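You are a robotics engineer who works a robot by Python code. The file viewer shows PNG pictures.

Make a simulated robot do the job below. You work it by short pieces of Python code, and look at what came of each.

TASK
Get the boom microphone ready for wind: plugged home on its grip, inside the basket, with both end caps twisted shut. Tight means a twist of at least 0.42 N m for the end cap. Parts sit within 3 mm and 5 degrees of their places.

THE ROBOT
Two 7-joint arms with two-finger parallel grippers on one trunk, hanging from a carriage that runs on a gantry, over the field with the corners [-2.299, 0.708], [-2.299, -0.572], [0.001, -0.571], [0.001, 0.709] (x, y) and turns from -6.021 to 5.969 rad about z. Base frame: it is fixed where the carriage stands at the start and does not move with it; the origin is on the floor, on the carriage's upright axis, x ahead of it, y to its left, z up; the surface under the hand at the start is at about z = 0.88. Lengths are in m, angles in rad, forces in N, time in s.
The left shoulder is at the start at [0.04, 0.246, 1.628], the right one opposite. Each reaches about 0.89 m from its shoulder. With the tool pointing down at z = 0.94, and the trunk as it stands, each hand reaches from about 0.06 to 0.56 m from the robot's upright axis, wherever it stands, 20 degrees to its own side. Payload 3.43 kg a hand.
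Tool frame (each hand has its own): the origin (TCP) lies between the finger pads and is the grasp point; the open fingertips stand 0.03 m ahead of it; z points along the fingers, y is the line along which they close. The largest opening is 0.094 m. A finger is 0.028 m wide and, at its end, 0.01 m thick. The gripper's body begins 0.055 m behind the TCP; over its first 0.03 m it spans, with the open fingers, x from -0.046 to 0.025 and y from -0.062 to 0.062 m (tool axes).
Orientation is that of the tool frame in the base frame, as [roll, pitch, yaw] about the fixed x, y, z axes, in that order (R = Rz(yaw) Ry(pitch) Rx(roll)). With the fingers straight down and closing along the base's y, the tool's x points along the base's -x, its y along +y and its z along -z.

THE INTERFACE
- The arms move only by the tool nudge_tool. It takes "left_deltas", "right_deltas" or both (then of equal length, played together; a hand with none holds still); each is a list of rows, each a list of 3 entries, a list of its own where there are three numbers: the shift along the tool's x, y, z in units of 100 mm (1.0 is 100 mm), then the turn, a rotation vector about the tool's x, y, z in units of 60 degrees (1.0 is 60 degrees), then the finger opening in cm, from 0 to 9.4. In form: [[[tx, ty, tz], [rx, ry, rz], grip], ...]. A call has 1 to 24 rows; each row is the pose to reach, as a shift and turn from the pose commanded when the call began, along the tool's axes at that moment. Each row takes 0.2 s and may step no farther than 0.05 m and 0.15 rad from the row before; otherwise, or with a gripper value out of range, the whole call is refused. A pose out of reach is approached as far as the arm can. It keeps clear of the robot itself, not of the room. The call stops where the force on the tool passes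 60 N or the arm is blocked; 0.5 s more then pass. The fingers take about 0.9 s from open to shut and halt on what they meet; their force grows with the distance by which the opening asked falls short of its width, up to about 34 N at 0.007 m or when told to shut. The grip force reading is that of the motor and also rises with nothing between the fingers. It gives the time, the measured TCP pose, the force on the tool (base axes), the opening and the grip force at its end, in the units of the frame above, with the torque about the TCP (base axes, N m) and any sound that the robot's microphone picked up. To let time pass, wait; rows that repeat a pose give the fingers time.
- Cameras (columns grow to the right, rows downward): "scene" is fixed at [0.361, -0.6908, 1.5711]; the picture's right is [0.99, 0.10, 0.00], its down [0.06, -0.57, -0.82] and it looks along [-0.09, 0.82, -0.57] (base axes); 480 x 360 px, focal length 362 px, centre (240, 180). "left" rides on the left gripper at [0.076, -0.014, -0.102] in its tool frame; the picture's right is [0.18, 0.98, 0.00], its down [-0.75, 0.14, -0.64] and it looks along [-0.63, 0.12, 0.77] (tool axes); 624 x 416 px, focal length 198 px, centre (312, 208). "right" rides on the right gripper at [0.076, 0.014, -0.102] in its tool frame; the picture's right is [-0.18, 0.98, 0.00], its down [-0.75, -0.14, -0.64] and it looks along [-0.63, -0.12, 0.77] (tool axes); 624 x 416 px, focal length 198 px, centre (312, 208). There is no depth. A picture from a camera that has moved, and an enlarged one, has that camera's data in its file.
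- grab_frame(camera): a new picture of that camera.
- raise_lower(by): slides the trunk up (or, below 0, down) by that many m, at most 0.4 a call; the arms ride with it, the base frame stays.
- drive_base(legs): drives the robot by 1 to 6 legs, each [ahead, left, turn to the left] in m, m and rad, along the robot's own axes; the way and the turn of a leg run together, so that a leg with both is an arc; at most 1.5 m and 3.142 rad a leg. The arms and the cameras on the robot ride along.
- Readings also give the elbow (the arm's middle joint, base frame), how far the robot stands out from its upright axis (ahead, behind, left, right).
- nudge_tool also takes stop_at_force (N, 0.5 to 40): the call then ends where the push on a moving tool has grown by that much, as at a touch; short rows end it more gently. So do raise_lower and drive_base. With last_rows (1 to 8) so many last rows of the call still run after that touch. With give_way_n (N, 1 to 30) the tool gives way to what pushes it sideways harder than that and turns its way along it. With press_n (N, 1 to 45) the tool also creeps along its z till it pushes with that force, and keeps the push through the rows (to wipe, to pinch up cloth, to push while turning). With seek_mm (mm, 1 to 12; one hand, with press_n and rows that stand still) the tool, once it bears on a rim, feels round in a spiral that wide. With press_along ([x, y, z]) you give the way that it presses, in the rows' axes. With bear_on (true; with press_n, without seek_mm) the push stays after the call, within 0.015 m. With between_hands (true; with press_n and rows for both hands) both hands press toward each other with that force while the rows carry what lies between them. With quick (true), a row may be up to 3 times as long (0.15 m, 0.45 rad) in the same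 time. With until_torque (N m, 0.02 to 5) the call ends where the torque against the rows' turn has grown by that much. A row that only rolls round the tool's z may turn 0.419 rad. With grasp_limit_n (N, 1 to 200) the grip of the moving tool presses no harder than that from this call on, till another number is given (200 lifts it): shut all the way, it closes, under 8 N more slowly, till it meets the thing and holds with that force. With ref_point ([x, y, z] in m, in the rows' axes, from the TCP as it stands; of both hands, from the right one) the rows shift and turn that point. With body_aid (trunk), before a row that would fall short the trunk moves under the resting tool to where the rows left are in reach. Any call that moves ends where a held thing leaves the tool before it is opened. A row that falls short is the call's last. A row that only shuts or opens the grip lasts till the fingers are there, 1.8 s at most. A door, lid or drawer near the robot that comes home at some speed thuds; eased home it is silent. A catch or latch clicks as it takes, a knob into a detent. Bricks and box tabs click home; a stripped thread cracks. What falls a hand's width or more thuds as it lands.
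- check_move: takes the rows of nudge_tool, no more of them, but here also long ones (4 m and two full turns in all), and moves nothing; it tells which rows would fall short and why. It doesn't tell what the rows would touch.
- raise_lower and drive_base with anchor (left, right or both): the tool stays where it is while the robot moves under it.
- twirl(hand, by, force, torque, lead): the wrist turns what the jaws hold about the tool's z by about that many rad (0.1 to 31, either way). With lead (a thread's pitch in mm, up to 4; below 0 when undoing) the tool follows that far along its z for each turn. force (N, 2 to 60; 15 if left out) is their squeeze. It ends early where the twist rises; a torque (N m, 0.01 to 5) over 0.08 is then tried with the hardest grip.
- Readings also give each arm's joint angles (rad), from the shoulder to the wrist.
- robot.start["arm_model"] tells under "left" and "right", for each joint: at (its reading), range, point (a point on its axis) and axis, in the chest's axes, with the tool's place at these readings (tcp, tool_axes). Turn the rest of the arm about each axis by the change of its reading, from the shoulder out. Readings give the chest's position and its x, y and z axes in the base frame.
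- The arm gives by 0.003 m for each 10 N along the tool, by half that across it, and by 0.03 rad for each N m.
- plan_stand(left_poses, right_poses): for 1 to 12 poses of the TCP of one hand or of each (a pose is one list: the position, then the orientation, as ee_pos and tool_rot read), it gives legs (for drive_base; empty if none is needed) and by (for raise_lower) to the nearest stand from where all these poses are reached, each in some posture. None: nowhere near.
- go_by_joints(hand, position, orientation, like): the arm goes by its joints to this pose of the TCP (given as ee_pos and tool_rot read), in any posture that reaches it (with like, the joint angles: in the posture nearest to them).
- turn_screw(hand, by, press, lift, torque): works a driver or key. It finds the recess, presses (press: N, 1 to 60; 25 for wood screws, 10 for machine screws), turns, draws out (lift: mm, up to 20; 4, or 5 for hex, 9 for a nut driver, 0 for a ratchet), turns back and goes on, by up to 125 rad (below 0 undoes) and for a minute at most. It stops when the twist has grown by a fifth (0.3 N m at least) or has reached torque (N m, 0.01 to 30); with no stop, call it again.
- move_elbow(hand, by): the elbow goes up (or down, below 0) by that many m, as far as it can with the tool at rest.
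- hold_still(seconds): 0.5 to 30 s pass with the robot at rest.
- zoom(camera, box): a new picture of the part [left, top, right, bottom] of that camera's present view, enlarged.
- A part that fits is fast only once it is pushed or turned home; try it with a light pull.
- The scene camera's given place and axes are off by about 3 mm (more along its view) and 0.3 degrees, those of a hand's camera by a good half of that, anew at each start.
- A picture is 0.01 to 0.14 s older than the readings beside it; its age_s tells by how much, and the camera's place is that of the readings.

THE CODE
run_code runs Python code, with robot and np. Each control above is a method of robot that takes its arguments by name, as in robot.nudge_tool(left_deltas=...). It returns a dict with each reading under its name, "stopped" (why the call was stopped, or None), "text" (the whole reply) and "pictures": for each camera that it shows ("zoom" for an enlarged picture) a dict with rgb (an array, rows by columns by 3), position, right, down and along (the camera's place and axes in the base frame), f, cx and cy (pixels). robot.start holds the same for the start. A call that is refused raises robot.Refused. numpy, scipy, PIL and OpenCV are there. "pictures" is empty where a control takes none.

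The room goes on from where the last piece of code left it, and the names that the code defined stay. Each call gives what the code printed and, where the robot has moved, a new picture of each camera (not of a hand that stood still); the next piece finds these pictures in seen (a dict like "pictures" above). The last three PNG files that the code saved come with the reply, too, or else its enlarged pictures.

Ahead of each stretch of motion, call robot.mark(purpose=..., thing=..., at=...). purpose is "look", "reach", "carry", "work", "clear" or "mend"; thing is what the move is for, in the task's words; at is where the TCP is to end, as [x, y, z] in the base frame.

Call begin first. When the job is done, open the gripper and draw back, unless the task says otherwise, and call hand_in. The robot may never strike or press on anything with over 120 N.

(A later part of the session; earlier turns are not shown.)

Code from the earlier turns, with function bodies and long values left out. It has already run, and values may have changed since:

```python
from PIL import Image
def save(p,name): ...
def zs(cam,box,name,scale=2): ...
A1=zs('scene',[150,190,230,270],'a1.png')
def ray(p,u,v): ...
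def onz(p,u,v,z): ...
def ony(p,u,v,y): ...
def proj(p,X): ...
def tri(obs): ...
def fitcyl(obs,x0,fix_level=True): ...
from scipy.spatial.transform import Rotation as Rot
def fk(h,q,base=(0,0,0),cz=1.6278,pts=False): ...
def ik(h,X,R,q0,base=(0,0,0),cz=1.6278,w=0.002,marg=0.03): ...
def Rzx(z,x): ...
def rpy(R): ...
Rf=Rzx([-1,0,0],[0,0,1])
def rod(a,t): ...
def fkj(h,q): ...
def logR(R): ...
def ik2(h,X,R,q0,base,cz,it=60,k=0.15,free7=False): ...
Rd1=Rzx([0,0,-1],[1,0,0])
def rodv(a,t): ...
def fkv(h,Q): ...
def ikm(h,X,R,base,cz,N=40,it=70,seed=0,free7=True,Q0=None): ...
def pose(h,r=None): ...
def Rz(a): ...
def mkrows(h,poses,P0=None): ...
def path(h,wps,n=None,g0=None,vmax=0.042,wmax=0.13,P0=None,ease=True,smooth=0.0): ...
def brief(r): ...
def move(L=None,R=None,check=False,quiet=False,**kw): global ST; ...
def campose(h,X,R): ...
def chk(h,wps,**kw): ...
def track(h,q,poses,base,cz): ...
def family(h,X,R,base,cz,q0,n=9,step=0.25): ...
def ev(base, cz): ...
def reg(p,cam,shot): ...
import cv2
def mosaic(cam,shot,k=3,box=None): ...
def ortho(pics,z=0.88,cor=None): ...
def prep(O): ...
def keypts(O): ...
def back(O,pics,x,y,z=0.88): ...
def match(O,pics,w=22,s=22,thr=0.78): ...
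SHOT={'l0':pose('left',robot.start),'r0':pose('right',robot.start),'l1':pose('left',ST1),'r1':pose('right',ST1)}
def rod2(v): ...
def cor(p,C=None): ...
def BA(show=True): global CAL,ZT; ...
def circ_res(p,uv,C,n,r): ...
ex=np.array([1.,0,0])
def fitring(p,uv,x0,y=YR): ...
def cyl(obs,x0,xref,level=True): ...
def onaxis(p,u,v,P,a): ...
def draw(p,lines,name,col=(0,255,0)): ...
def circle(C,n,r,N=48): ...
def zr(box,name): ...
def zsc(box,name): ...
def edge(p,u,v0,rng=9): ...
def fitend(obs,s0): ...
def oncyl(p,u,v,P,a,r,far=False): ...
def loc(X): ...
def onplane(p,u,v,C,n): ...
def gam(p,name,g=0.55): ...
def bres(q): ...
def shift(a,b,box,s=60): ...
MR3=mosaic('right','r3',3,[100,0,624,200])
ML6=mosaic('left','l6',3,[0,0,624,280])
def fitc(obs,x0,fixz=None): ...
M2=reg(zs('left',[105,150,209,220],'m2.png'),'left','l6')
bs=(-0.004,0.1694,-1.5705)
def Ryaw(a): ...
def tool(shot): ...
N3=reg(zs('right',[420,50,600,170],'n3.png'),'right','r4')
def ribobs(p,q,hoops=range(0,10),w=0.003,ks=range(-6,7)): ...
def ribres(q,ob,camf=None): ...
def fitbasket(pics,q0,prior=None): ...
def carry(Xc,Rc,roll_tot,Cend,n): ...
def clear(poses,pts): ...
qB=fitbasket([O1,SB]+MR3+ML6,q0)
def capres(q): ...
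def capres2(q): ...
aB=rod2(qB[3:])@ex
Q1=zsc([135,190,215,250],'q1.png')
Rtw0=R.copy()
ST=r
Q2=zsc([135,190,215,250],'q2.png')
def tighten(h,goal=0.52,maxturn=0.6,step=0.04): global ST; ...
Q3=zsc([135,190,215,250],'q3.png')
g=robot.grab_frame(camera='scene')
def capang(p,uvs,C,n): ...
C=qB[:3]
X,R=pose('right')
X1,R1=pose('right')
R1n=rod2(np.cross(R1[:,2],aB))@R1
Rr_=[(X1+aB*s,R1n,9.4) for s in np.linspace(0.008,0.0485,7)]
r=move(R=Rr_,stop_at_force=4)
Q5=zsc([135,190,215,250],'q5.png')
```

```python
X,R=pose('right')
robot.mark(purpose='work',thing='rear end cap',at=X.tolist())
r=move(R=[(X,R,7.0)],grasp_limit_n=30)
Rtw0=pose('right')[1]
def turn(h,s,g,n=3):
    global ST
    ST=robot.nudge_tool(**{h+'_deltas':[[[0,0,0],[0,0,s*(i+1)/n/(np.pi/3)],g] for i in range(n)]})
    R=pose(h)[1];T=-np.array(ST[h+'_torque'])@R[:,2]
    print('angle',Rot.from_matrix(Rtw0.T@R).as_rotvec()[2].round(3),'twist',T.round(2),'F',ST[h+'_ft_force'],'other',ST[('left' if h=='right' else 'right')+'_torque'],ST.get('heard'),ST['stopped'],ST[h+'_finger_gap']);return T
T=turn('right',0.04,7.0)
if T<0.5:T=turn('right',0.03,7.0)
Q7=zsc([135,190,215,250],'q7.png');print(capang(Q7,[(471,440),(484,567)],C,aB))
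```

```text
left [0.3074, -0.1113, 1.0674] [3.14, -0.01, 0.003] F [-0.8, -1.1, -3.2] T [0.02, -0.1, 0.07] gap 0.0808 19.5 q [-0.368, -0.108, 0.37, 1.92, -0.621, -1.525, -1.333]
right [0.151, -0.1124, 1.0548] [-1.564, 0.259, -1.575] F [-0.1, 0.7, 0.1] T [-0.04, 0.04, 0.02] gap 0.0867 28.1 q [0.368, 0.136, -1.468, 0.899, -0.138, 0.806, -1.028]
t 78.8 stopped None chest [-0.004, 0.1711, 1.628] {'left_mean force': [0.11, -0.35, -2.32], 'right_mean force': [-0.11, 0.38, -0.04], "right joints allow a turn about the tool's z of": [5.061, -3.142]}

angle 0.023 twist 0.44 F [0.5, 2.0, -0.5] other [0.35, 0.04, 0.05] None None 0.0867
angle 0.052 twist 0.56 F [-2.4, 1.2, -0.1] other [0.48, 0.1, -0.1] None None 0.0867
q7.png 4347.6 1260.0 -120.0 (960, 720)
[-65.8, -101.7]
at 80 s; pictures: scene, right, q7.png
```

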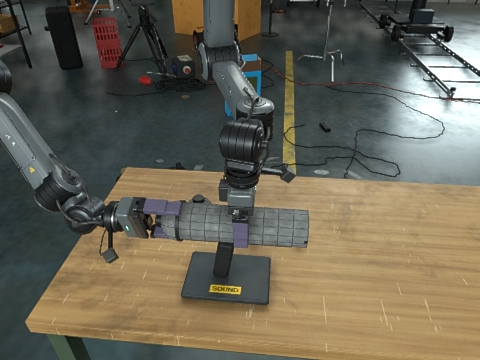

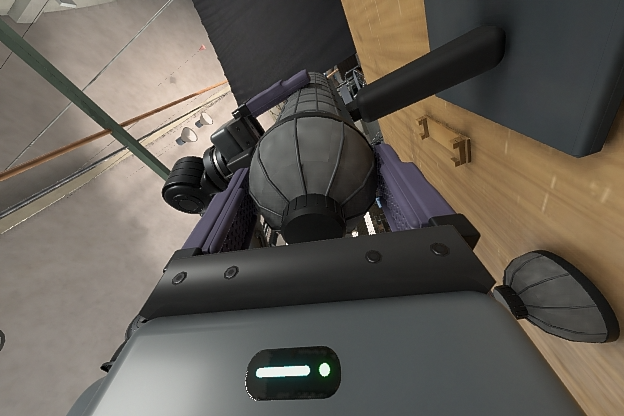

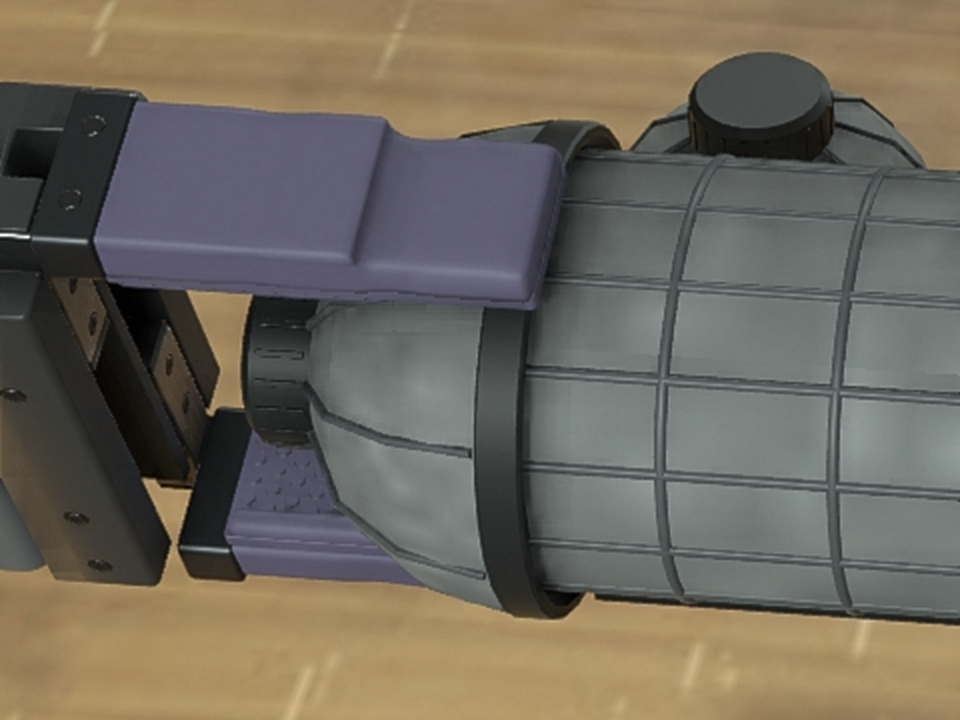

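```python
qB=fitbasket([Q5,zsc([240,195,320,255],'tmp.png')]+MR3+ML6,qB)
print('cap2',fitc([(M2,[(234,580),(260,541),(330,534),(420,566),(490,620),(514,680),(490,716),(440,722),(340,694),(262,636)]),(A1,[(506,70),(522,48),(555,39),(590,48),(605,68),(590,88),(555,97),(522,90)]),(N3,[(640,742),(665,665),(760,575),(860,528),(940,515),(1000,540),(1005,600),(930,705),(800,782),(700,805),(655,785)])],[0.16,0.12,0.94,0.015]),ZT)
for y0 in(0.17,0.25,0.32):
  for cz in(1.28,1.36,1.44,1.5,1.56):
    o=''
    for x in(0.465,0.49):
        Q,sc,P=ikm('left',[x,-0.113,1.056],Rf,(-0.004,y0,-1.571),cz,N=24,it=50)
        o+=' | %.2f %s'%(sc[0],Q[0].round(2))
    print(y0,cz,o)
```

```text
tmp.png 4347.6 0.0 -180.0 (960, 720)
n {'r3': 74, 's': 94, 'l6': 27} med mm 0.15334786642481515 [ 0.1725 -0.1117  1.0555  0.0038  0.0019 -0.0056]
cap2 (array([0.1566, 0.1229, 0.9368, 0.0151]), np.float64(1.12)) 0.8792646013759113
0.17 1.28  | 0.31 [ 1.12  1.73 -1.9   1.6   0.41  1.7  -1.94] | 0.24 [ 1.23  1.72 -1.97  1.52  0.3   1.77 -2.02]
0.17 1.36  | 0.32 [ 1.21  1.56 -2.11  1.44 -0.05  1.69 -2.51] | 0.24 [ 1.22  1.54 -2.12  1.35 -0.09  1.76 -2.56]
0.17 1.44  | 0.28 [ 0.62  1.35 -1.63  1.19 -0.08  1.73 -2.65] | 0.20 [ 0.57  1.33 -1.58  1.09 -0.01  1.81 -2.58]
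0.17 1.5  | 0.20 [ 0.46  1.17 -1.52  0.93  0.08  1.8  -2.56] | 0.11 [ 0.51  1.13 -1.59  0.8  -0.02  1.9  -2.67]
0.17 1.56  | 0.03 [ 0.45  0.88 -1.57  0.47 -0.    1.98 -2.7 ] | -0.02 [ 0.45  0.84 -1.57  0.34 -0.    2.01 -2.69]
0.25 1.28  | 0.31 [ 1.52  1.54 -2.12  1.43 -0.11  1.69 -2.28] | 0.24 [ 1.51  1.52 -2.12  1.33 -0.13  1.77 -2.31]
0.25 1.36  | 0.29 [ 0.85  1.39 -1.6   1.24 -0.04  1.72 -2.36] | 0.21 [ 0.78  1.37 -1.53  1.14  0.03  1.8  -2.29]
0.25 1.44  | 0.21 [ 0.67  1.18 -1.54  0.96  0.06  1.8  -2.38] | 0.12 [ 0.72  1.15 -1.59  0.83 -0.03  1.89 -2.48]
0.25 1.5  | 0.08 [ 0.63  0.96 -1.57  0.6  -0.01  1.92 -2.52] | -0.02 [ 0.63  0.86 -1.57  0.36 -0.    2.01 -2.51]
0.25 1.56  | -0.03 [ 0.57  0.79 -1.57  0.36  0.    1.95 -2.57] | -0.04 [ 0.57  0.81 -1.57  0.33 -0.01  1.99 -2.58]
0.32 1.28  | 0.28 [ 1.08  1.36 -1.6   1.2  -0.04  1.73 -2.12] | 0.20 [ 1.01  1.34 -1.53  1.1   0.04  1.81 -2.04]
0.32 1.36  | 0.22 [ 0.93  1.2  -1.59  0.99 -0.04  1.79 -2.27] | 0.13 [ 0.94  1.17 -1.6   0.86 -0.04  1.88 -2.27]
0.32 1.44  | 0.08 [ 0.8   0.95 -1.57  0.6   0.    1.92 -2.34] | -0.02 [ 0.8   0.86 -1.57  0.35 -0.    2.01 -2.35]
0.32 1.5  | -0.02 [ 0.72  0.81 -1.57  0.37 -0.    1.95 -2.42] | -0.04 [ 0.73  0.83 -1.58  0.36 -0.02  1.93 -2.43]
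0.32 1.56  | -0.05 [ 0.66  0.62 -1.61  0.08 -0.05  2.01 -2.53] | -0.07 [ 0.67  0.78 -1.6   0.33 -0.05  1.91 -2.53]
at 80 s; pictures: tmp.png
```

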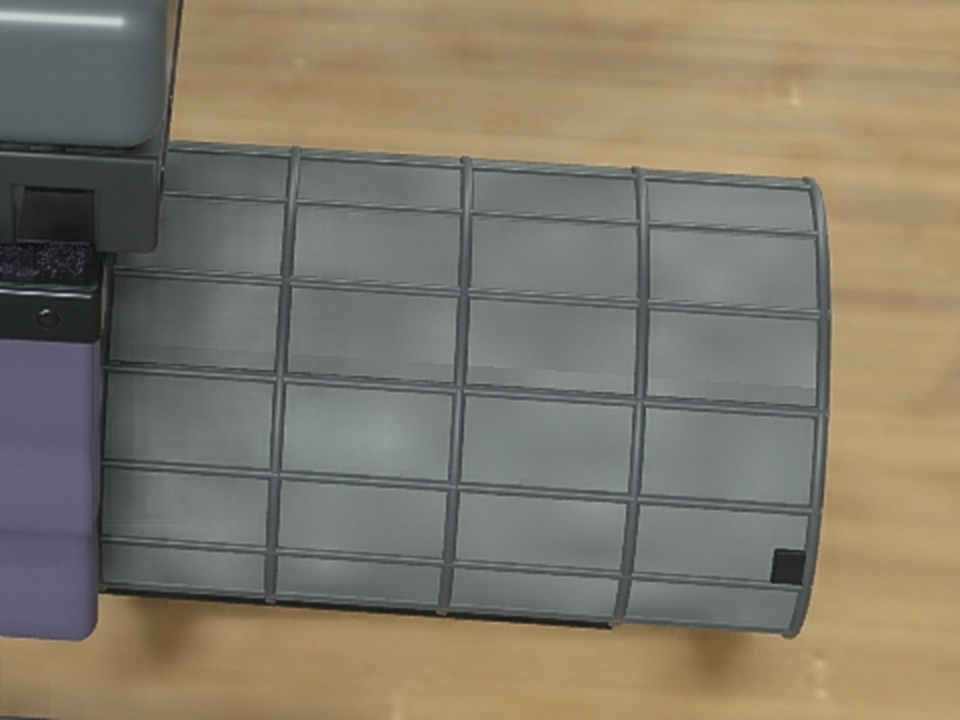

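```python
X,R=pose('left');XR,RR=pose('right')
Xc2=np.array([0.1566,0.1229,0.9105])
cands={
'a':[(X+[0,0,0.072],R,9.4),([0.29,-0.02,1.11],Rd1,9.4),([0.235,0.085,1.01],Rd1,9.4),([0.165,0.1229,0.965],Rd1,9.4)],
'b':[(X+[0,0,0.072],R,9.4),([0.30,-0.03,1.12],Rz(0.2)@Rd1,9.4),([0.24,0.085,1.0],Rz(0.5)@Rd1,9.4),([0.165,0.1229,0.965],Rz(0.6)@Rd1,9.4)],
'c':[(X+[0,0,0.072],R,9.4),([0.30,-0.03,1.12],Rz(-0.2)@Rd1,9.4),([0.24,0.085,1.0],Rz(-0.5)@Rd1,9.4),([0.165,0.1229,0.965],Rz(-0.6)@Rd1,9.4)],
'd':[(X+[0,0,0.072],R,9.4),([0.23,-0.02,1.13],Rd1,9.4),([0.17,0.08,1.03],Rd1,9.4),([0.158,0.1229,0.965],Rd1,9.4)],
}
PL={}
for k,w in cands.items():
    PL[k]=path('left',w);t=track('left',ST['left_joint angles'],PL[k]+[(Xc2,w[-1][1],9.4)],bs,1.628)
    print(k,len(PL[k]),'min j2',min(a[0][1] for a in t).round(2),t[-1][0].round(2),t[-1][2]);chk('left',PL[k]+[(Xc2,w[-1][1],9.4)])
```

```text
a 12 min j2 -0.34 [-0.69  0.27 -0.55  1.59  0.25 -0.85 -1.17] [0.3159 0.3208 1.3565]
   left hand would fall short: row 6, 7, 8, 9, 10, 11, 12, 13 (row 6: the arm would meet the robot's body; short by 0.028 m and 0.0 rad; another posture of the arm reaches the last pose; with body_aid the robot looks for a place from which the rows are in reach)
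b 13 min j2 -0.37 [-0.77  0.08 -0.35  1.59  0.28 -0.81 -0.87] [0.257  0.3454 1.3655]
   left hand would fall short: row 6, 7, 8, 9, 10, 11, 12, 13, 14 (row 6: the arm would meet the robot's body; short by 0.012 m and 0.017 rad; another posture of the arm reaches the last pose; with body_aid the robot looks for a place from which the rows are in reach)
c 13 min j2 -0.39 [-0.66  0.33 -0.63  1.59  0.23 -0.86 -1.66] [0.3346 0.3085 1.3538]
   left hand would fall short: row 6, 7, 8, 9, 10, 11, 12, 13, 14 (row 6: the arm would meet the robot's body; short by 0.012 m and 0.017 rad; another posture of the arm reaches the last pose; with body_aid the robot looks for a place from which the rows are in reach)
d 13 min j2 -0.31 [-0.31  0.61 -1.15  1.59  0.09 -0.92 -0.42] [0.4117 0.2074 1.3435]
   every row is in reach
at 80 s; pictures: scene
```

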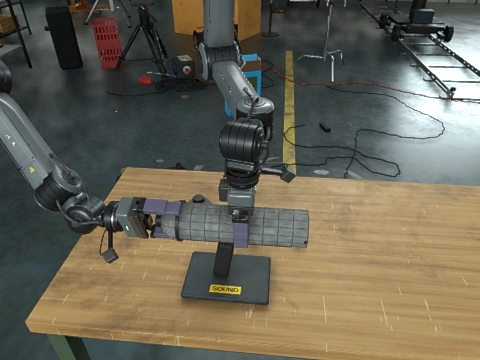

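```python
X,R=pose('left');XR,RR=pose('right')
robot.mark(purpose='clear',thing='rear end cap',at=[0.02,-0.125,1.22])
r=move(L=[(X,R,9.4)],R=[(XR,RR,9.4)],quiet=True);print(r['left_finger_gap'],r['right_finger_gap'],r['left_ft_force'],r['right_ft_force'])
X,R=pose('left');XR,RR=pose('right')
Ll=path('left',[(X+[0,0,0.074],R,9.4),([0.23,-0.02,1.135],Rd1,9.4),([0.17,0.08,1.03],Rd1,9.4),([0.1566,0.1229,0.96],Rd1,9.4)],vmax=0.038)
Rr_=path('right',[(XR+[-0.06,0,0],RR,9.4),([0.06,-0.113,1.075],RR,9.4),([0.02,-0.125,1.22],RR,9.4)],n=len(Ll))
c=robot.check_move(left_deltas=mkrows('left',Ll),right_deltas=mkrows('right',Rr_));print(len(Ll),len(Rr_),c['text'].split('\n')[:2])
if 'short' not in c['text']:
    robot.mark(purpose='reach',thing='front end cap',at=Xc2.tolist())
    r=move(L=Ll,R=Rr_)
    SHOT['l7']=pose('left');U1=reg(zs('left',[192,70,432,230],'u1.png'),'left','l7');U2=zsc([135,160,255,250],'u2.png')
```

```text
0.0942 0.094 [0.5, -0.3, 0.2] [0.5, -0.9, -0.1]
14 14 ['every row is in reach']
left [0.1559, 0.1228, 0.9614] [3.136, 0.002, 0.001] F [-0.5, 0.5, -0.1] T [0.01, 0.0, -0.01] gap 0.0942 0.1 q [-0.625, 0.52, -0.799, 1.799, 0.26, -1.0, -0.878]
right [0.0199, -0.1268, 1.2171] [-1.572, 0.328, -1.574] F [-0.3, 0.6, 0.5] T [-0.01, 0.02, 0.0] gap 0.094 0.1 q [0.37, 0.744, -1.29, 1.778, -0.236, 0.541, -0.803]
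t 84.9 stopped None chest [-0.0039, 0.171, 1.6275] {"left joints allow a turn about the tool's z of": [4.189, -1.92], "right joints allow a turn about the tool's z of": [4.189, -2.793]}

u1.png 1029.0 624.0 717.6 (1248, 832)
u2.png 2898.4 840.0 160.0 (960, 720)
at 85 s; pictures: scene, right, left, u1.png, u2.png
```

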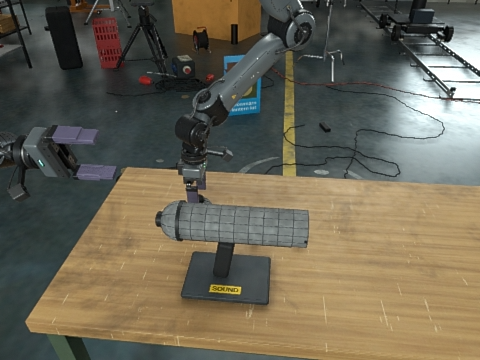

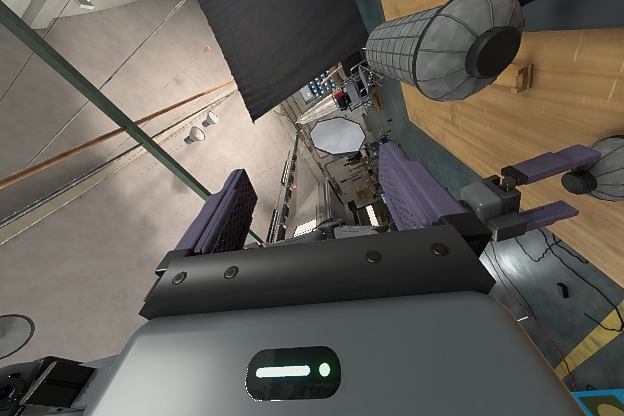

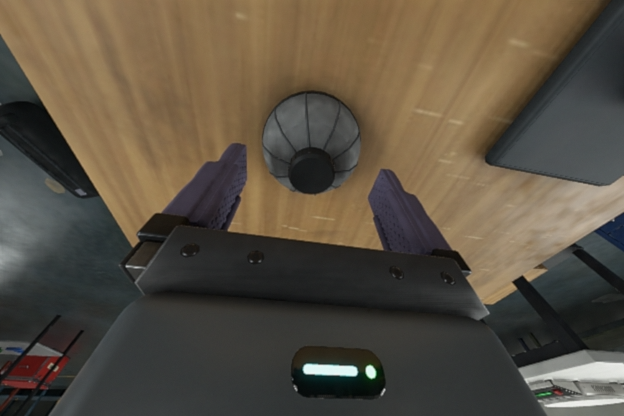

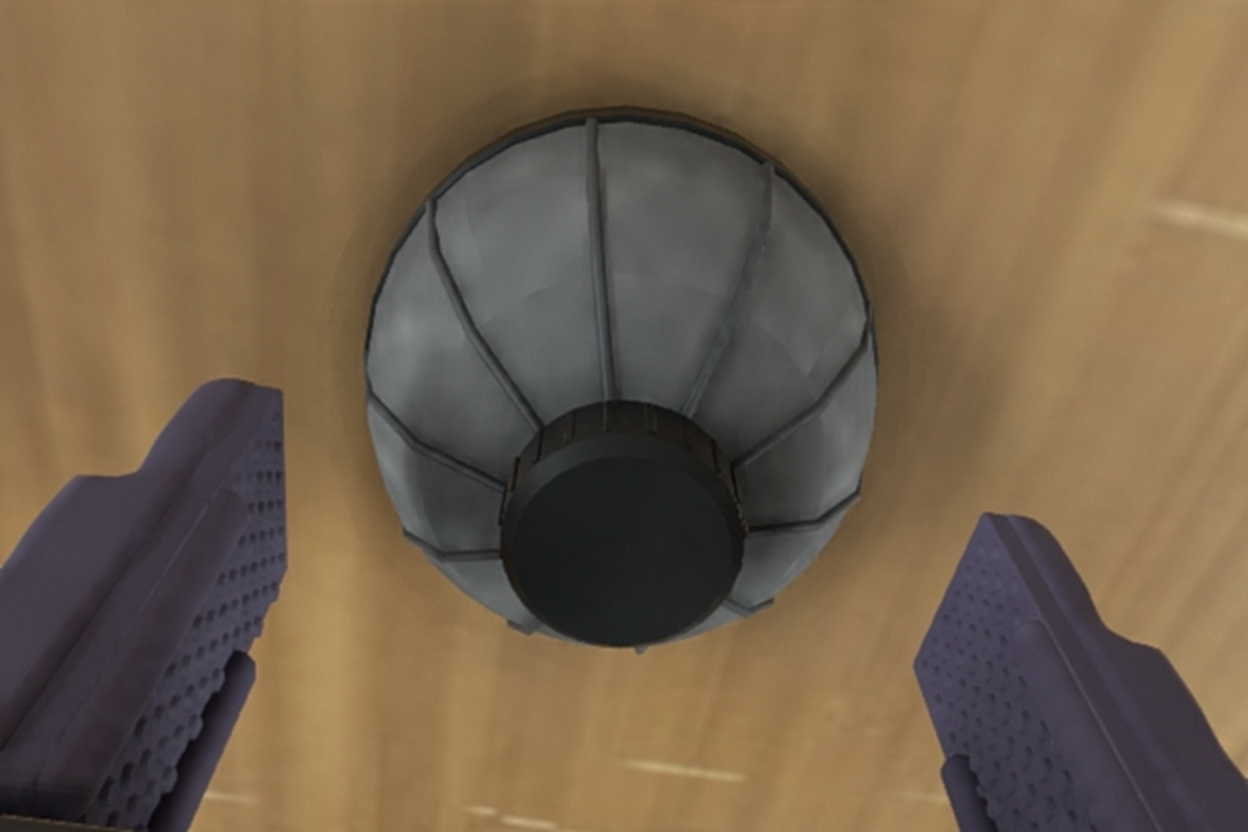

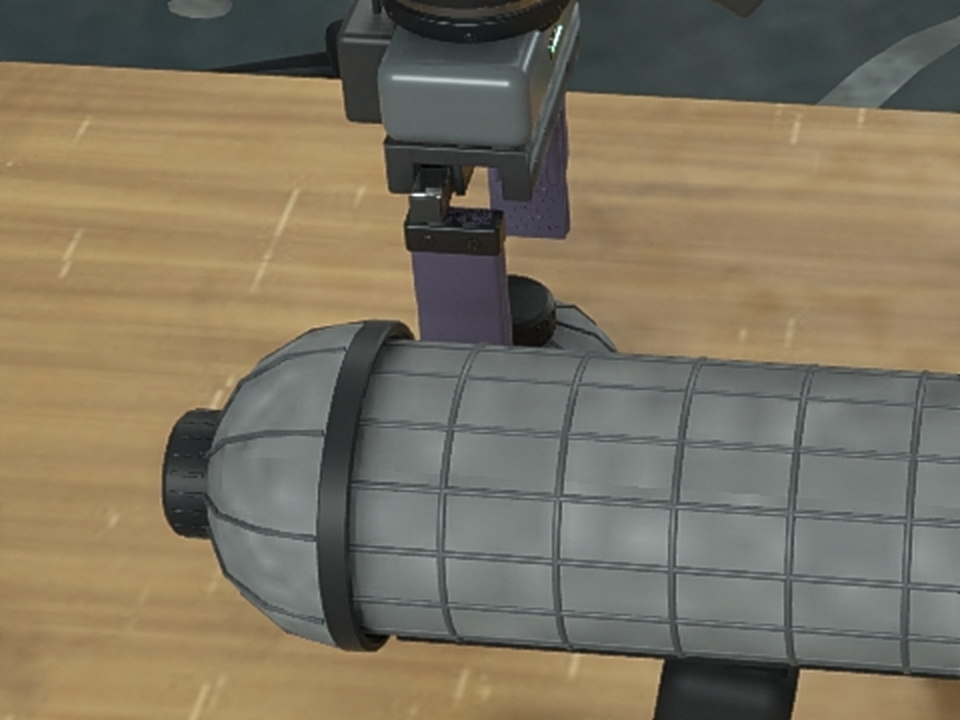

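```python
ML7=mosaic('left','l7',2,[0,0,624,330]);match(ortho(ML7),ML7,s=34);BA(show=False)
Xt,Rt=tool('l7');print('tool',Xt)
kp=[(514,540),(530,490),(570,462),(620,453),(670,462),(712,492),(733,540),(720,595),(680,632),(625,646),(570,633),(528,592)]
k=fitc([(U1,kp),(M2,[(234,580),(260,541),(330,534),(420,566),(490,620),(514,680),(490,716),(440,722),(340,694),(262,636)]),(A1,[(506,70),(522,48),(555,39),(590,48),(605,68),(590,88),(555,97),(522,90)])],[0.157,0.123,0.937,0.015]);print(k)
k1=fitc([(U1,kp)],[0.157,0.123,0.937,0.015],fixz=k[0][2]);print(k1)
rm=fitc([(U1,[(366,350),(385,270),(440,183),(520,127),(620,106),(720,128),(800,188),(858,270)])],[0.157,0.123,0.88,0.044],fixz=ZT+0.002);print(rm)
print('knob in tool',Rt.T@(np.r_[k1[0][:2],k[0][2]]-Xt),'rim in tool',Rt.T@(np.r_[rm[0][:2],ZT]-Xt))
for u,v,yy in((281,390,-0.047),(984,514,0.047),(286,570,-0.047),(915,665,0.047)):
    print('tip',Rt.T@(onplane(U1,u,v,Xt+Rt@[0,0,0.03],Rt[:,2])-Xt),Rt.T@(onplane(U1,u,v,Xt+Rt@[0,yy,0],Rt[:,1])-Xt))
print('tip scene',Rt.T@(onplane(U2,540,237,Xt+Rt@[0,-0.047,0],Rt[:,1])-Xt))
```

```text
matches 12 [1.3435 4.541 ]
table z 0.8792917549930667 median mm 0.08764708352590173 90% 0.19180185291978882
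scene [-0.2 -2.6  0.3  1.2  1.6  3.6]
left [-0.1 -0.   4.8 -1.4  0.7  1.5]
right [-0.5 -0.1  3.7 -0.8  0.6  0.5]
l0 [-0.5  0.8  0.1  0.1  0.4  0.2]
r0 [ 0.  -0.9  0.1 -1.1  0.3 -0.7]
l1 [-1.4 -0.2 -0.1 -0.3  0.1  0.3]
r1 [ 0.5  0.5 -0.3  0.2 -0.3  0.6]
l2 [ 0.2  1.5 -0.9  1.1 -0.5  0.1]
l3 [ 0.3 -0.9  0.  -0.5  0.3 -0.1]
l4 [-0.1 -0.9 -0.3 -0.5  0.   0.9]
r2 [ 0.1 -0.1  0.5  0.1 -1.3 -0.1]
l5 [-0. -0. -0.  0. -0. -0.]
r3 [-0.  -0.6  0.3 -0.4  0.4  0.3]
l6 [ 0.6 -0.1  0.1  0.6  0.3 -1. ]
r4 [ 0.3  0.4 -0.2 -0.3  0.2 -0. ]
r5 [ 0. -0. -0. -0.  0.  0.]
r6 [0.9 0.2 0.1 0.1 0.9 0.1]
l7 [-0.8  0.3  0.5 -0.7  0.3 -0.7]
tool [0.1551 0.1231 0.9619]
(array([0.1571, 0.1225, 0.9372, 0.0152]), np.float64(0.75))
(array([0.1571, 0.1225, 0.937 , 0.0152]), np.float64(0.51))
(array([0.1565, 0.1228, 0.88  , 0.0447]), np.float64(0.53))
knob in tool [0.0021 0.0005 0.0246] rim in tool [ 0.0016 -0.0001  0.0826]
tip [ 0.0147 -0.0466  0.03  ] [ 0.0139 -0.047   0.0317]
tip [0.0147 0.0492 0.03  ] [0.0169 0.047  0.0254]
tip [-0.0127 -0.0465  0.03  ] [-0.0139 -0.047   0.0318]
tip [-0.0121  0.0494  0.03  ] [-0.0087  0.047   0.0251]
tip scene [ 0.0049 -0.047   0.0305]
at 85 s; pictures: 263_zoom.png, 264_zoom.png, 265_zoom.png
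```

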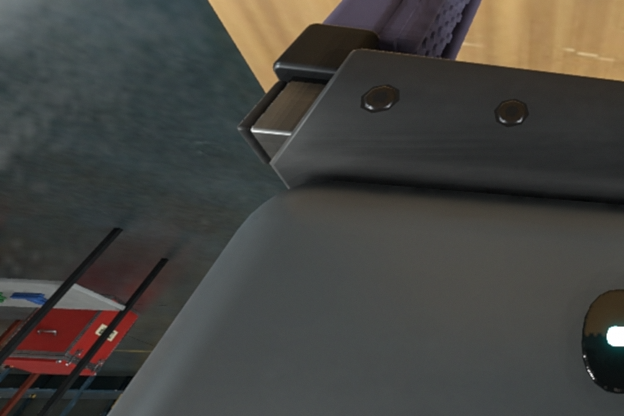

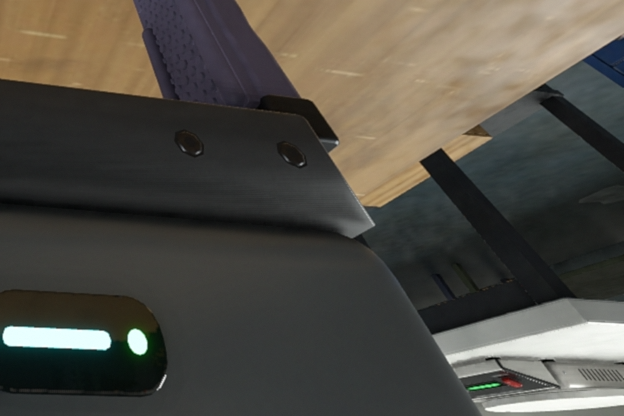

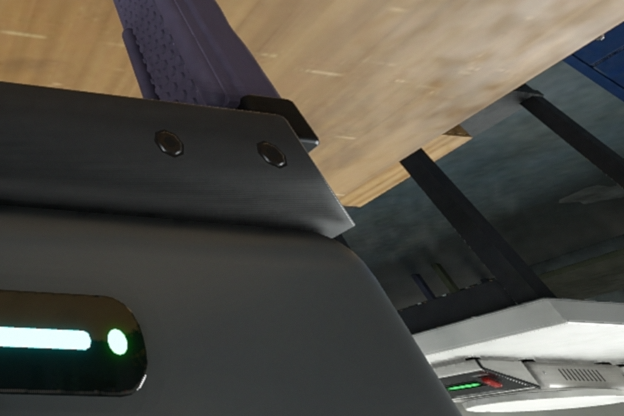

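```python
X,R=pose('left');Xn=X+R@[0.0009,-0.0009,0.0512]
Ll=[(X+(Xn-X)*f,Rd1,9.4) for f in(0.2,0.4,0.6,0.78,0.92,1)]
robot.mark(purpose='reach',thing='front end cap',at=Xn.tolist())
r=move(L=Ll,stop_at_force=4)
if not r['stopped']:
    X,R=pose('left');r=move(L=[(X,R,7.0)],grasp_limit_n=30)
SHOT['l8']=pose('left');U3=reg(zs('left',[192,70,432,230],'u3.png'),'left','l8')
SHOT['r7']=pose('right');U4=reg(zs('right',[520,120,624,220],'u4.png'),'right','r7')
```

```text
left [0.1575, 0.1228, 0.9106] [-3.136, 0.005, 0.002] F [-0.4, -0.6, 1.4] T [-0.04, -0.03, 0.0] gap 0.0942 0.1 q [-0.565, 0.442, -0.775, 1.593, 0.18, -0.892, -0.848]
right [0.02, -0.1267, 1.2172] [-1.572, 0.328, -1.574] F [-0.3, -0.1, 0.1] T [-0.03, 0.01, 0.04] gap 0.094 0.1 q [0.37, 0.744, -1.29, 1.778, -0.236, 0.541, -0.803]
t 87.3 stopped None chest [-0.0039, 0.1711, 1.6275] {"left joints allow a turn about the tool's z of": [4.014, -1.745]}

left [0.1576, 0.1224, 0.9106] [-3.136, 0.003, 0.002] F [0.0, 1.1, 3.9] T [-0.09, 0.04, -0.04] gap 0.0865 28.3 q [-0.565, 0.442, -0.775, 1.593, 0.18, -0.892, -0.848]
right [0.02, -0.1267, 1.2171] [-1.572, 0.328, -1.574] F [0.4, 0.5, -0.5] T [0.01, 0.01, -0.07] gap 0.094 0.0 q [0.37, 0.744, -1.29, 1.778, -0.236, 0.541, -0.803]
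t 88.0 stopped None chest [-0.0039, 0.171, 1.6275] {'left_mean force': [0.36, -0.14, 3.44], 'right_mean force': [-0.53, -0.14, 0.26], "left joints allow a turn about the tool's z of": [4.014, -1.745]}

u3.png 1029.0 624.0 717.6 (1248, 832)
u4.png 1646.4 -1347.8 732.2 (1248, 832)
at 88 s; pictures: scene, left, u3.png, u4.png
```

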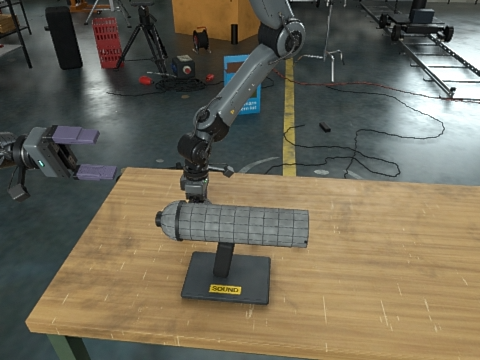

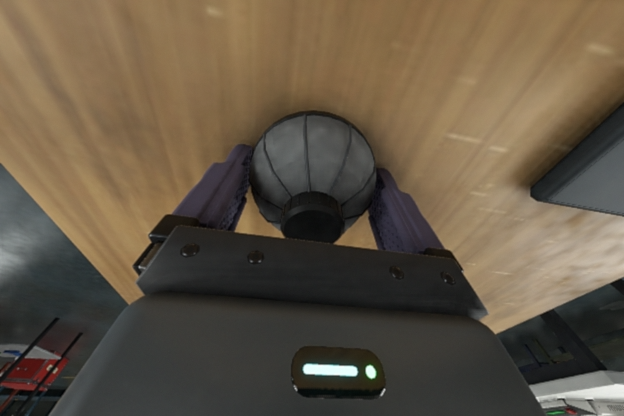

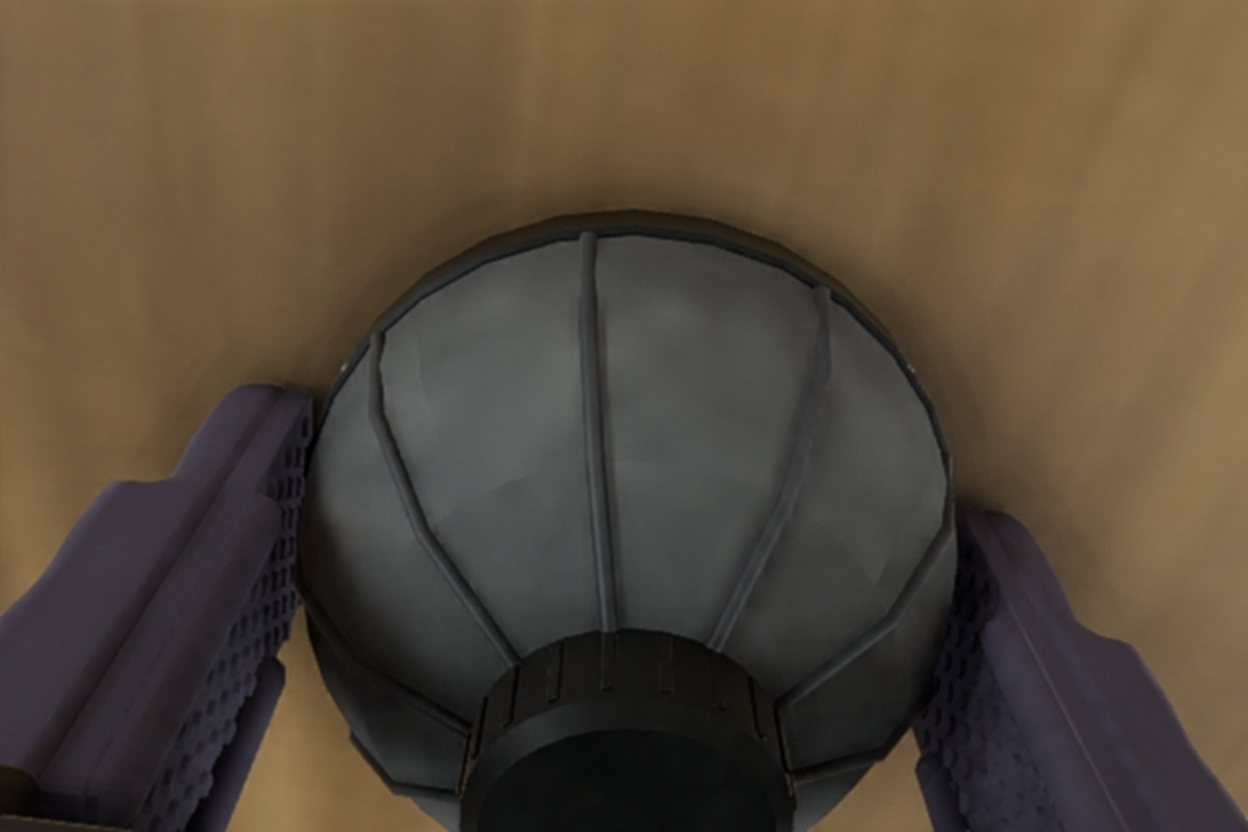

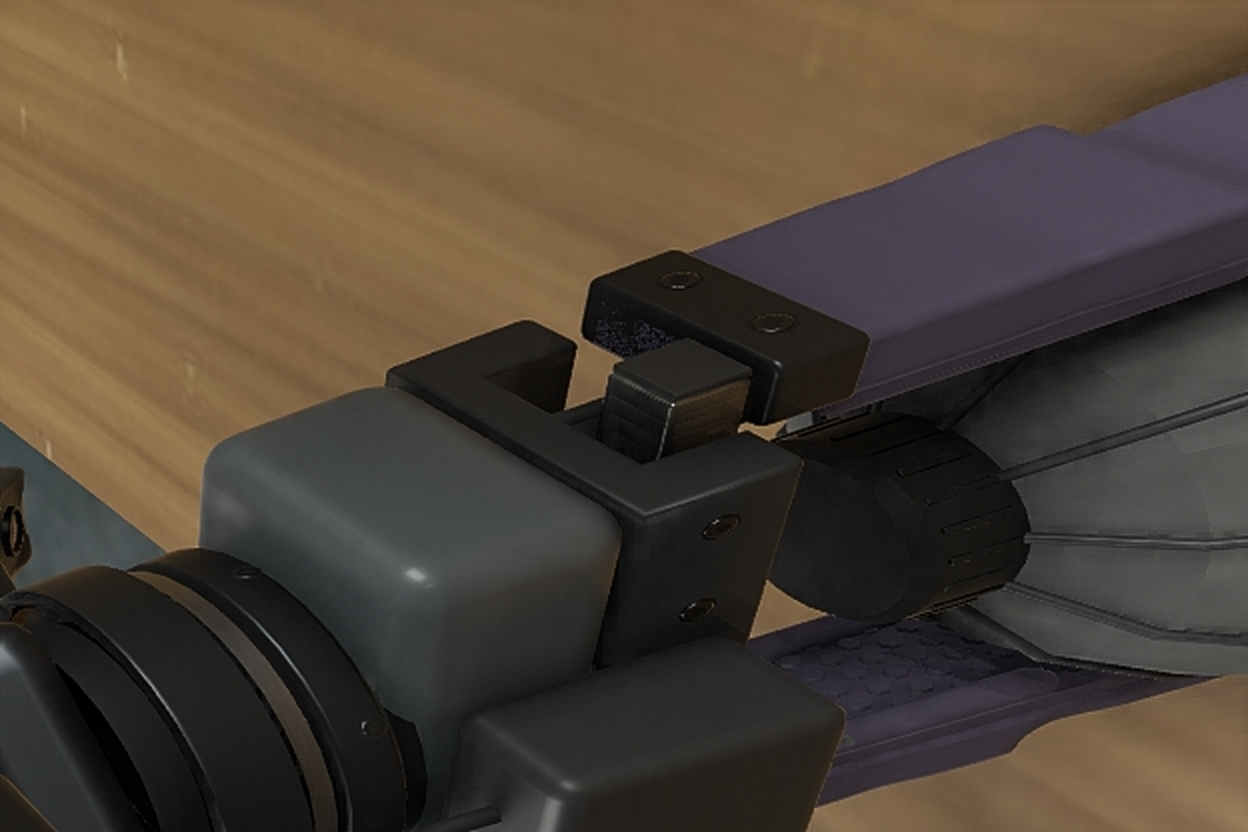

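```python
Xc,Rc=pose('left');HC2=Xc[2]-ZT;print(HC2)
SA=zsc([168,190,248,250],'tmp.png');SB=zsc([240,195,320,255],'tmp.png')
MR7=mosaic('right','r7',3,[350,0,624,270]);match(ortho(MR7),MR7,s=34);BA(show=False)
qB=fitbasket([SA,SB]+MR7,qB);aB=rod2(qB[3:])@ex;CF=qB[:3]+aB*0.0299*9;print('front rim',CF)
def Rp(a,roll=0):return rod([0,1,0],a)@Rd1@Rz(roll)
mask=np.zeros((416,624),np.uint8)
cv2.fillPoly(mask,[np.array([[0,416],[90,416],[135,300],[120,262],[150,215],[205,160],[245,140],[262,122],[312,106],[360,122],[380,165],[400,175],[440,240],[472,255],[490,320],[570,416]])],1)
tg=np.array([[0.40,-0.113,1.027],[0.412,-0.113,1.027]])
for Xv,pv in(([0.52,0.02,1.05],0.5),([0.52,0.02,1.05],0.7),([0.54,0.0,1.05],0.6),([0.5,0.02,1.08],0.5),([0.50,0.01,1.04],0.9),([0.53,0.02,1.0],1.0),([0.53,-0.02,1.12],0.6),([0.52,-0.03,1.13],0.9)):
    cp=campose('left',np.array(Xv),Rp(pv));uv=proj(cp,tg).round().astype(int)
    w=tg[0]+(cp['position']-tg[0])*(CF[0]-0.40)/(cp['position'][0]-0.40)
    print(Xv,pv,cp['position'],uv.tolist(),[int(mask[min(max(v,0),415),min(max(u,0),623)]) for u,v in uv],'at mouth',(w-CF)[1:].round(3))
for Xv,pv in(([0.52,0.02,1.05],0.7),):
    p1=path('left',[(Xc+[0.005,0,0.035],Rd1,7),([0.35,0.105,1.0],Rp(pv*0.4),7),(Xv,Rp(pv),7)])
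    t=track('left',ST['left_joint angles'],p1,bs,1.628)
    for a in t[::2]+t[-1:]:print(a[0].round(2),round(a[1],3),a[2])
    q=t[-1][0]
    for cz in np.linspace(1.628,1.45,8):q=ik2('left',np.array(Xv),Rp(pv),q,bs,cz,it=8,k=0)[0]
    print('lowered',q.round(2))
    p2=path('left',[([0.51,-0.085,1.055],Rp(1.35),7),([0.485,-0.113,1.055],Rp(np.pi/2),7)],P0=(np.array(Xv),Rp(pv)))
    for a in track('left',q,p2,bs,1.45):print(a[0].round(2),round(a[1],3),a[2])
chk('left',p1)
```

```text
0.0313082450069333
tmp.png 4347.6 864.0 -120.0 (960, 720)
tmp.png 4347.6 0.0 -180.0 (960, 720)
matches 6 [-7.4319 -0.6232]
table z 0.8787046683375268 median mm 0.08876322864571959 90% 0.1873387454824302
scene [-0.1 -2.1  0.5  1.2  1.5  3.6]
left [-0.1 -0.4  5.3 -1.4  0.7  1.5]
right [-0.5 -0.2  4.3 -0.3  0.6  0.6]
l0 [-0.5  0.8  0.1  0.1  0.5  0.3]
r0 [-0.  -1.   0.1 -1.1  0.2 -0.5]
l1 [-1.3 -0.3 -0.1 -0.2  0.   0.4]
r1 [ 0.5  0.6 -0.3  0.1 -0.2  0.8]
l2 [ 0.2  1.5 -0.9  1.1 -0.5  0.1]
l3 [ 0.3 -0.9 -0.  -0.5  0.3 -0. ]
l4 [-0.1 -0.9 -0.4 -0.5 -0.   0.9]
r2 [ 0.1 -0.   0.5  0.  -1.2  0. ]
l5 [ 0. -0.  0. -0.  0.  0.]
r3 [-0.  -0.6  0.4 -0.4  0.6  0.4]
l6 [ 0.7 -0.1  0.1  0.3  0.4 -1. ]
r4 [ 0.1  0.4 -0.2 -0.3  0.1  0.1]
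r5 [-0.  0.  0. -0.  0.  0.]
r6 [ 0.3 -0.  -0.3  0.1  1.2  0.5]
l7 [-0.7  0.3  0.5 -0.7  0.3 -0.7]
l8 [ 0. -0. -0.  0.  0.  0.]
r7 [ 0.7  0.1  0.5  0.7  1.  -0.9]
n {'s': 142, 'r7': 0} med mm 0.1371460868111365 [ 0.1726 -0.1123  1.0545  0.0018 -0.0014 -0.0018]
front rim [ 0.4417 -0.1128  1.0549]
[0.52, 0.02, 1.05] 0.5 [0.6356 0.034  1.1031] [[397, 233], [403, 231]] [1, 1] at mouth [ 0.026 -0.014]
[0.52, 0.02, 1.05] 0.7 [0.6438 0.034  1.0791] [[399, 215], [404, 214]] [1, 1] at mouth [ 0.025 -0.019]
[0.54, 0.0, 1.05] 0.6 [0.6603 0.014  1.0913] [[377, 225], [381, 223]] [1, 1] at mouth [ 0.02  -0.018]
[0.5, 0.02, 1.08] 0.5 [0.6156 0.034  1.1331] [[404, 207], [410, 203]] [1, 1] at mouth [ 0.028 -0.007]
[0.5, 0.01, 1.04] 0.9 [0.6271 0.024  1.0439] [[403, 204], [409, 204]] [1, 1] at mouth [ 0.025 -0.025]
[0.53, 0.02, 1.0] 1.0 [0.6569 0.034  0.9912] [[394, 223], [398, 225]] [1, 1] at mouth [ 0.024 -0.034]
[0.53, -0.02, 1.12] 0.6 [ 0.6503 -0.006   1.1613] [[368, 175], [371, 171]] [1, 1] at mouth [ 0.018 -0.005]
[0.52, -0.03, 1.13] 0.9 [ 0.6471 -0.016   1.1339] [[376, 130], [380, 127]] [0, 0] at mouth [ 0.016 -0.01 ]
[-0.6   0.48 -0.78  1.68  0.2  -0.93 -0.85] 0.0 [0.3785 0.2854 1.3581]
[-0.73  0.58 -0.58  1.85 -0.05 -0.89 -0.73] 0.0 [0.4149 0.3055 1.3936]
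[-0.85  0.73 -0.29  1.88 -0.43 -0.65 -0.51] 0.0 [0.4624 0.3032 1.4354]
[-0.92  0.9  -0.11  1.8  -0.61 -0.33 -0.39] 0.0 [0.5044 0.2811 1.473 ]
[-0.9   1.02 -0.02  1.64 -0.77  0.04 -0.38] 0.0 [0.5305 0.2489 1.4924]
[-0.66  1.11 -0.12  1.34 -0.97  0.37 -0.48] 0.0 [0.5447 0.1982 1.4883]
[-0.35  1.14 -0.34  1.07 -1.15  0.54 -0.63] 0.0 [0.5449 0.1541 1.4746]
[-0.35  1.14 -0.34  1.07 -1.15  0.54 -0.63] 0.0 [0.5449 0.1541 1.4746]
lowered [-1.15  1.09  0.82  1.62 -1.47  0.44 -0.43]
[-1.14  1.15  0.76  1.56 -1.47  0.53 -0.45] 0.0 [0.5605 0.2269 1.3797]
[-1.06  1.28  0.57  1.44 -1.44  0.72 -0.5 ] 0.0 [0.5717 0.1867 1.3874]
[-0.95  1.46  0.25  1.35 -1.29  1.01 -0.5 ] 0.0 [0.5797 0.1364 1.4078]
[-1.02  1.65  0.02  1.36 -0.77  1.32 -0.2 ] 0.0 [0.5799 0.0899 1.4378]
[-1.15  1.7   0.1   1.33 -0.23  1.48  0.22] 0.052 [0.5777 0.0736 1.4409]
[-1.15  1.67  0.09  1.32 -0.03  1.59  0.41] 0.051 [0.5792 0.0849 1.4358]
[-1.15  1.66  0.56  1.29 -0.22  1.68  0.26] 0.261 [0.5779 0.0747 1.4454]
[-1.15  1.68  0.62  1.31 -0.42  1.75  0.07] 0.279 [0.5771 0.0695 1.4488]
[-1.15  1.72  0.54  1.31 -0.61  1.8  -0.13] 0.247 [0.5749 0.0584 1.4522]
   every row is in reach
at 88 s; pictures: scene, tmp.png
```

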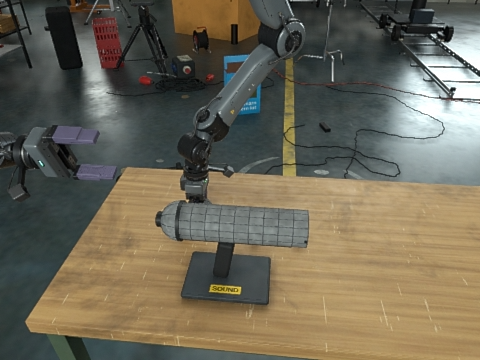

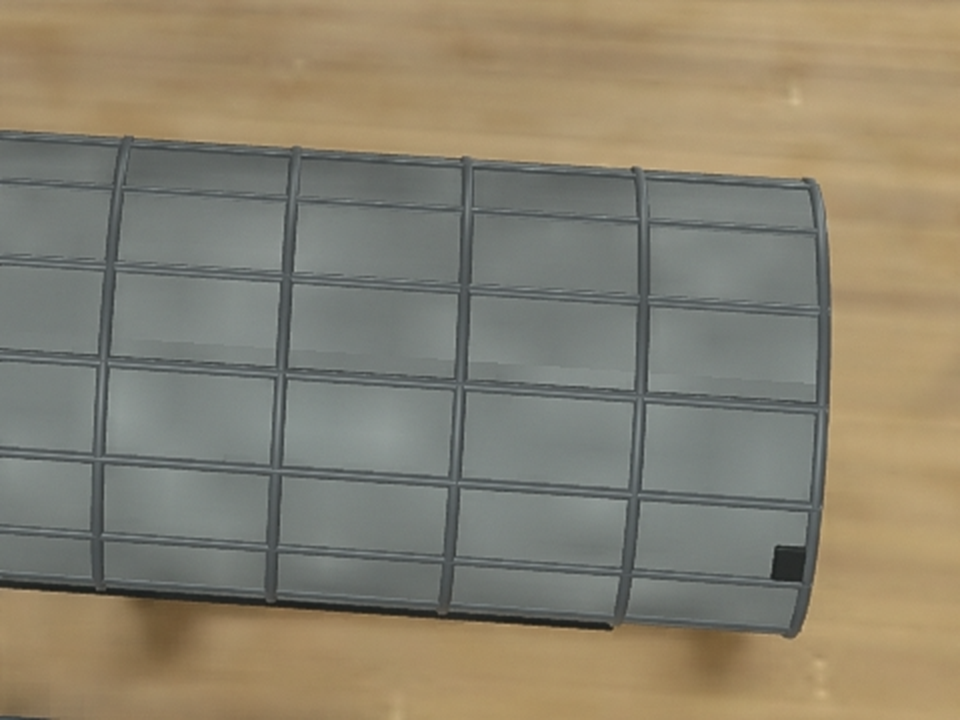

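```python
DZ=0.16
def seq(Xv,pv,roll=0,DZ=DZ):
    p1=path('left',[(Xc+[0.005,0,0.04],Rd1,7),([0.33,0.09,1.06],Rp(pv*0.45,roll*0.3),7),(Xv,Rp(pv,roll*0.6),7)])
    p2=path('left',[([0.505,-0.09,1.055+DZ],Rp(1.4,roll*0.9),7),([0.485,-0.113,1.055+DZ],Rp(np.pi/2,roll),7)],P0=(np.array(Xv),Rp(pv,roll*0.6)))
    p3=[([0.466,-0.113,1.055+DZ],Rp(np.pi/2,roll+a),7) for a in(0,0.4,0.8,1.2)]
    return p1,p2,p3
for Xv,pv,roll in(([0.51,0.0,1.2],0.95,0),([0.51,0.0,1.2],0.95,0.6),([0.51,0.0,1.2],0.95,-0.6)):
    p1,p2,p3=seq(Xv,pv,roll)
    cp=campose('left',np.array(Xv),Rp(pv,roll*0.6));print(roll,len(p1),len(p2),proj(cp,tg).round().tolist())
    t=track('left',ST['left_joint angles'],p1+p2+p3,bs,1.628);print(t[len(p1)-1][0].round(2),t[-4][0].round(2),t[-1][0].round(2),max(a[1] for a in t).round(3))
    chk('left',p1[:-1][::2]+p1[-1:]+p2+p3)
```

```text
0 14 7 [[415.0, 68.0], [421.0, 61.0]]
[-1.09  1.41  0.32  1.4  -1.16  0.94 -0.46] [-1.15  1.79  0.64  1.29 -0.9   1.8  -0.46] [-1.15  1.74  0.68  1.33 -0.77  1.76 -1.51] 0.325
   every row is in reach
0.6 14 7 [[402.0, 22.0], [406.0, 12.0]]
[-1.1   1.41  0.32  1.41 -1.16  0.94 -0.82] [-1.15  1.78  0.65  1.3  -0.87  1.79 -1.02] [-1.15  1.73  0.68  1.33 -0.75  1.75 -2.08] 0.325
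   every row is in reach
-0.6 14 7 [[412.0, 110.0], [419.0, 107.0]]
[-0.93  1.36  0.25  1.37 -1.29  0.88 -0.17] [-1.15  1.79  0.65  1.3  -0.89  1.79  0.16] [-1.15  1.74  0.68  1.33 -0.77  1.76 -0.9 ] 0.325
   every row is in reach
at 88 s; pictures: scene
```

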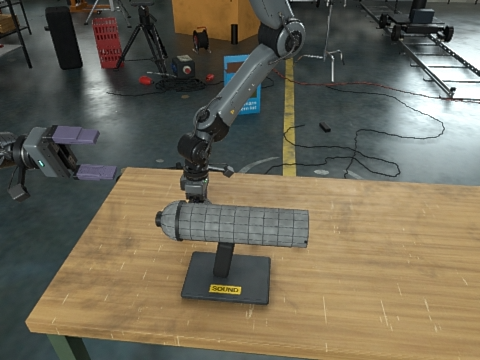

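```python
Xv=np.array([0.51,0.0,1.2])
p1=path('left',[(Xc+[0.005,0,0.04],Rd1,7),([0.33,0.09,1.06],Rp(0.42,0.08),7),(Xv,Rp(0.92,0.2),7)])
c=chk('left',p1)
if 'short' not in c['text']:
    robot.mark(purpose='carry',thing='front end cap',at=[0.466,-0.113,1.055])
    r=move(L=p1)
    SHOT['l9']=pose('left');p=reg(dict(r['pictures']['left']),'left','l9');u,v=proj(cor(p),[0.425,-0.113,1.045]);print(u,v)
    V1=reg(zs('left',[int(u-52),int(max(v-35,0)),int(u+52),int(max(v-35,0)+70)],'v1.png'),'left','l9');gam(V1,'v1.png',0.42)
```

```text
every row is in reach
left [0.5105, -0.0019, 1.1989] [2.893, 0.89, -0.325] F [0.0, 0.0, -0.2] T [0.04, -0.02, -0.02] gap 0.0865 28.1 q [-0.89, 1.312, 0.288, 1.374, -1.358, 0.787, -0.74]
right [0.0198, -0.1265, 1.2171] [-1.572, 0.328, -1.574] F [0.1, 0.2, 0.1] T [0.01, -0.03, -0.04] gap 0.094 0.0 q [0.37, 0.742, -1.292, 1.775, -0.236, 0.543, -0.805]
t 91.3 stopped None chest [-0.0033, 0.1701, 1.6291] {"left joints allow a turn about the tool's z of": [2.269, -3.665]}

Traceback (most recent call last):
  File "code71", line 8, in <module>
    SHOT['l9']=pose('left');p=reg(dict(r['pictures']['left']),'left','l9');u,v=proj(cor(p),[0.425,-0.113,1.045]);print(u,v)
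                                       ~~~~~~~~~~~~~^^^^^^^^
KeyError: 'left'
at 91 s; pictures: scene, left
```

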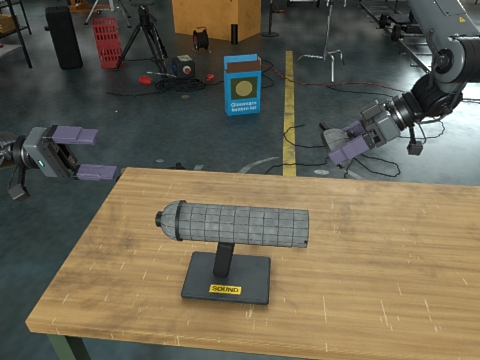

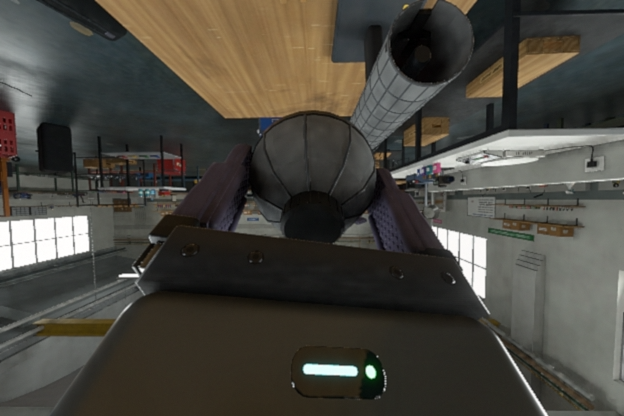

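```python
SHOT['l9']=pose('left')
V1=reg(zs('left',[368,0,488,80],'v1.png'),'left','l9');gam(V1,'v1.png',0.45)
acc=np.mean([robot.zoom(camera='left',box=[376,0,466,60])['pictures']['zoom']['rgb'].astype(float) for i in range(6)],0)
V2=reg(zs('left',[376,0,466,60],'v2.png'),'left','l9')
Image.fromarray((np.clip(acc/70,0,1)**0.7*255).astype(np.uint8)).resize((1248,832),Image.LANCZOS).save('v2.png')
```

```text
v1.png 2058.2 -582.4 2163.2 (1248, 832)
v2.png 2744.2 -887.4 2884.2 (1248, 832)
at 91 s; pictures: v1.png, v2.png
```

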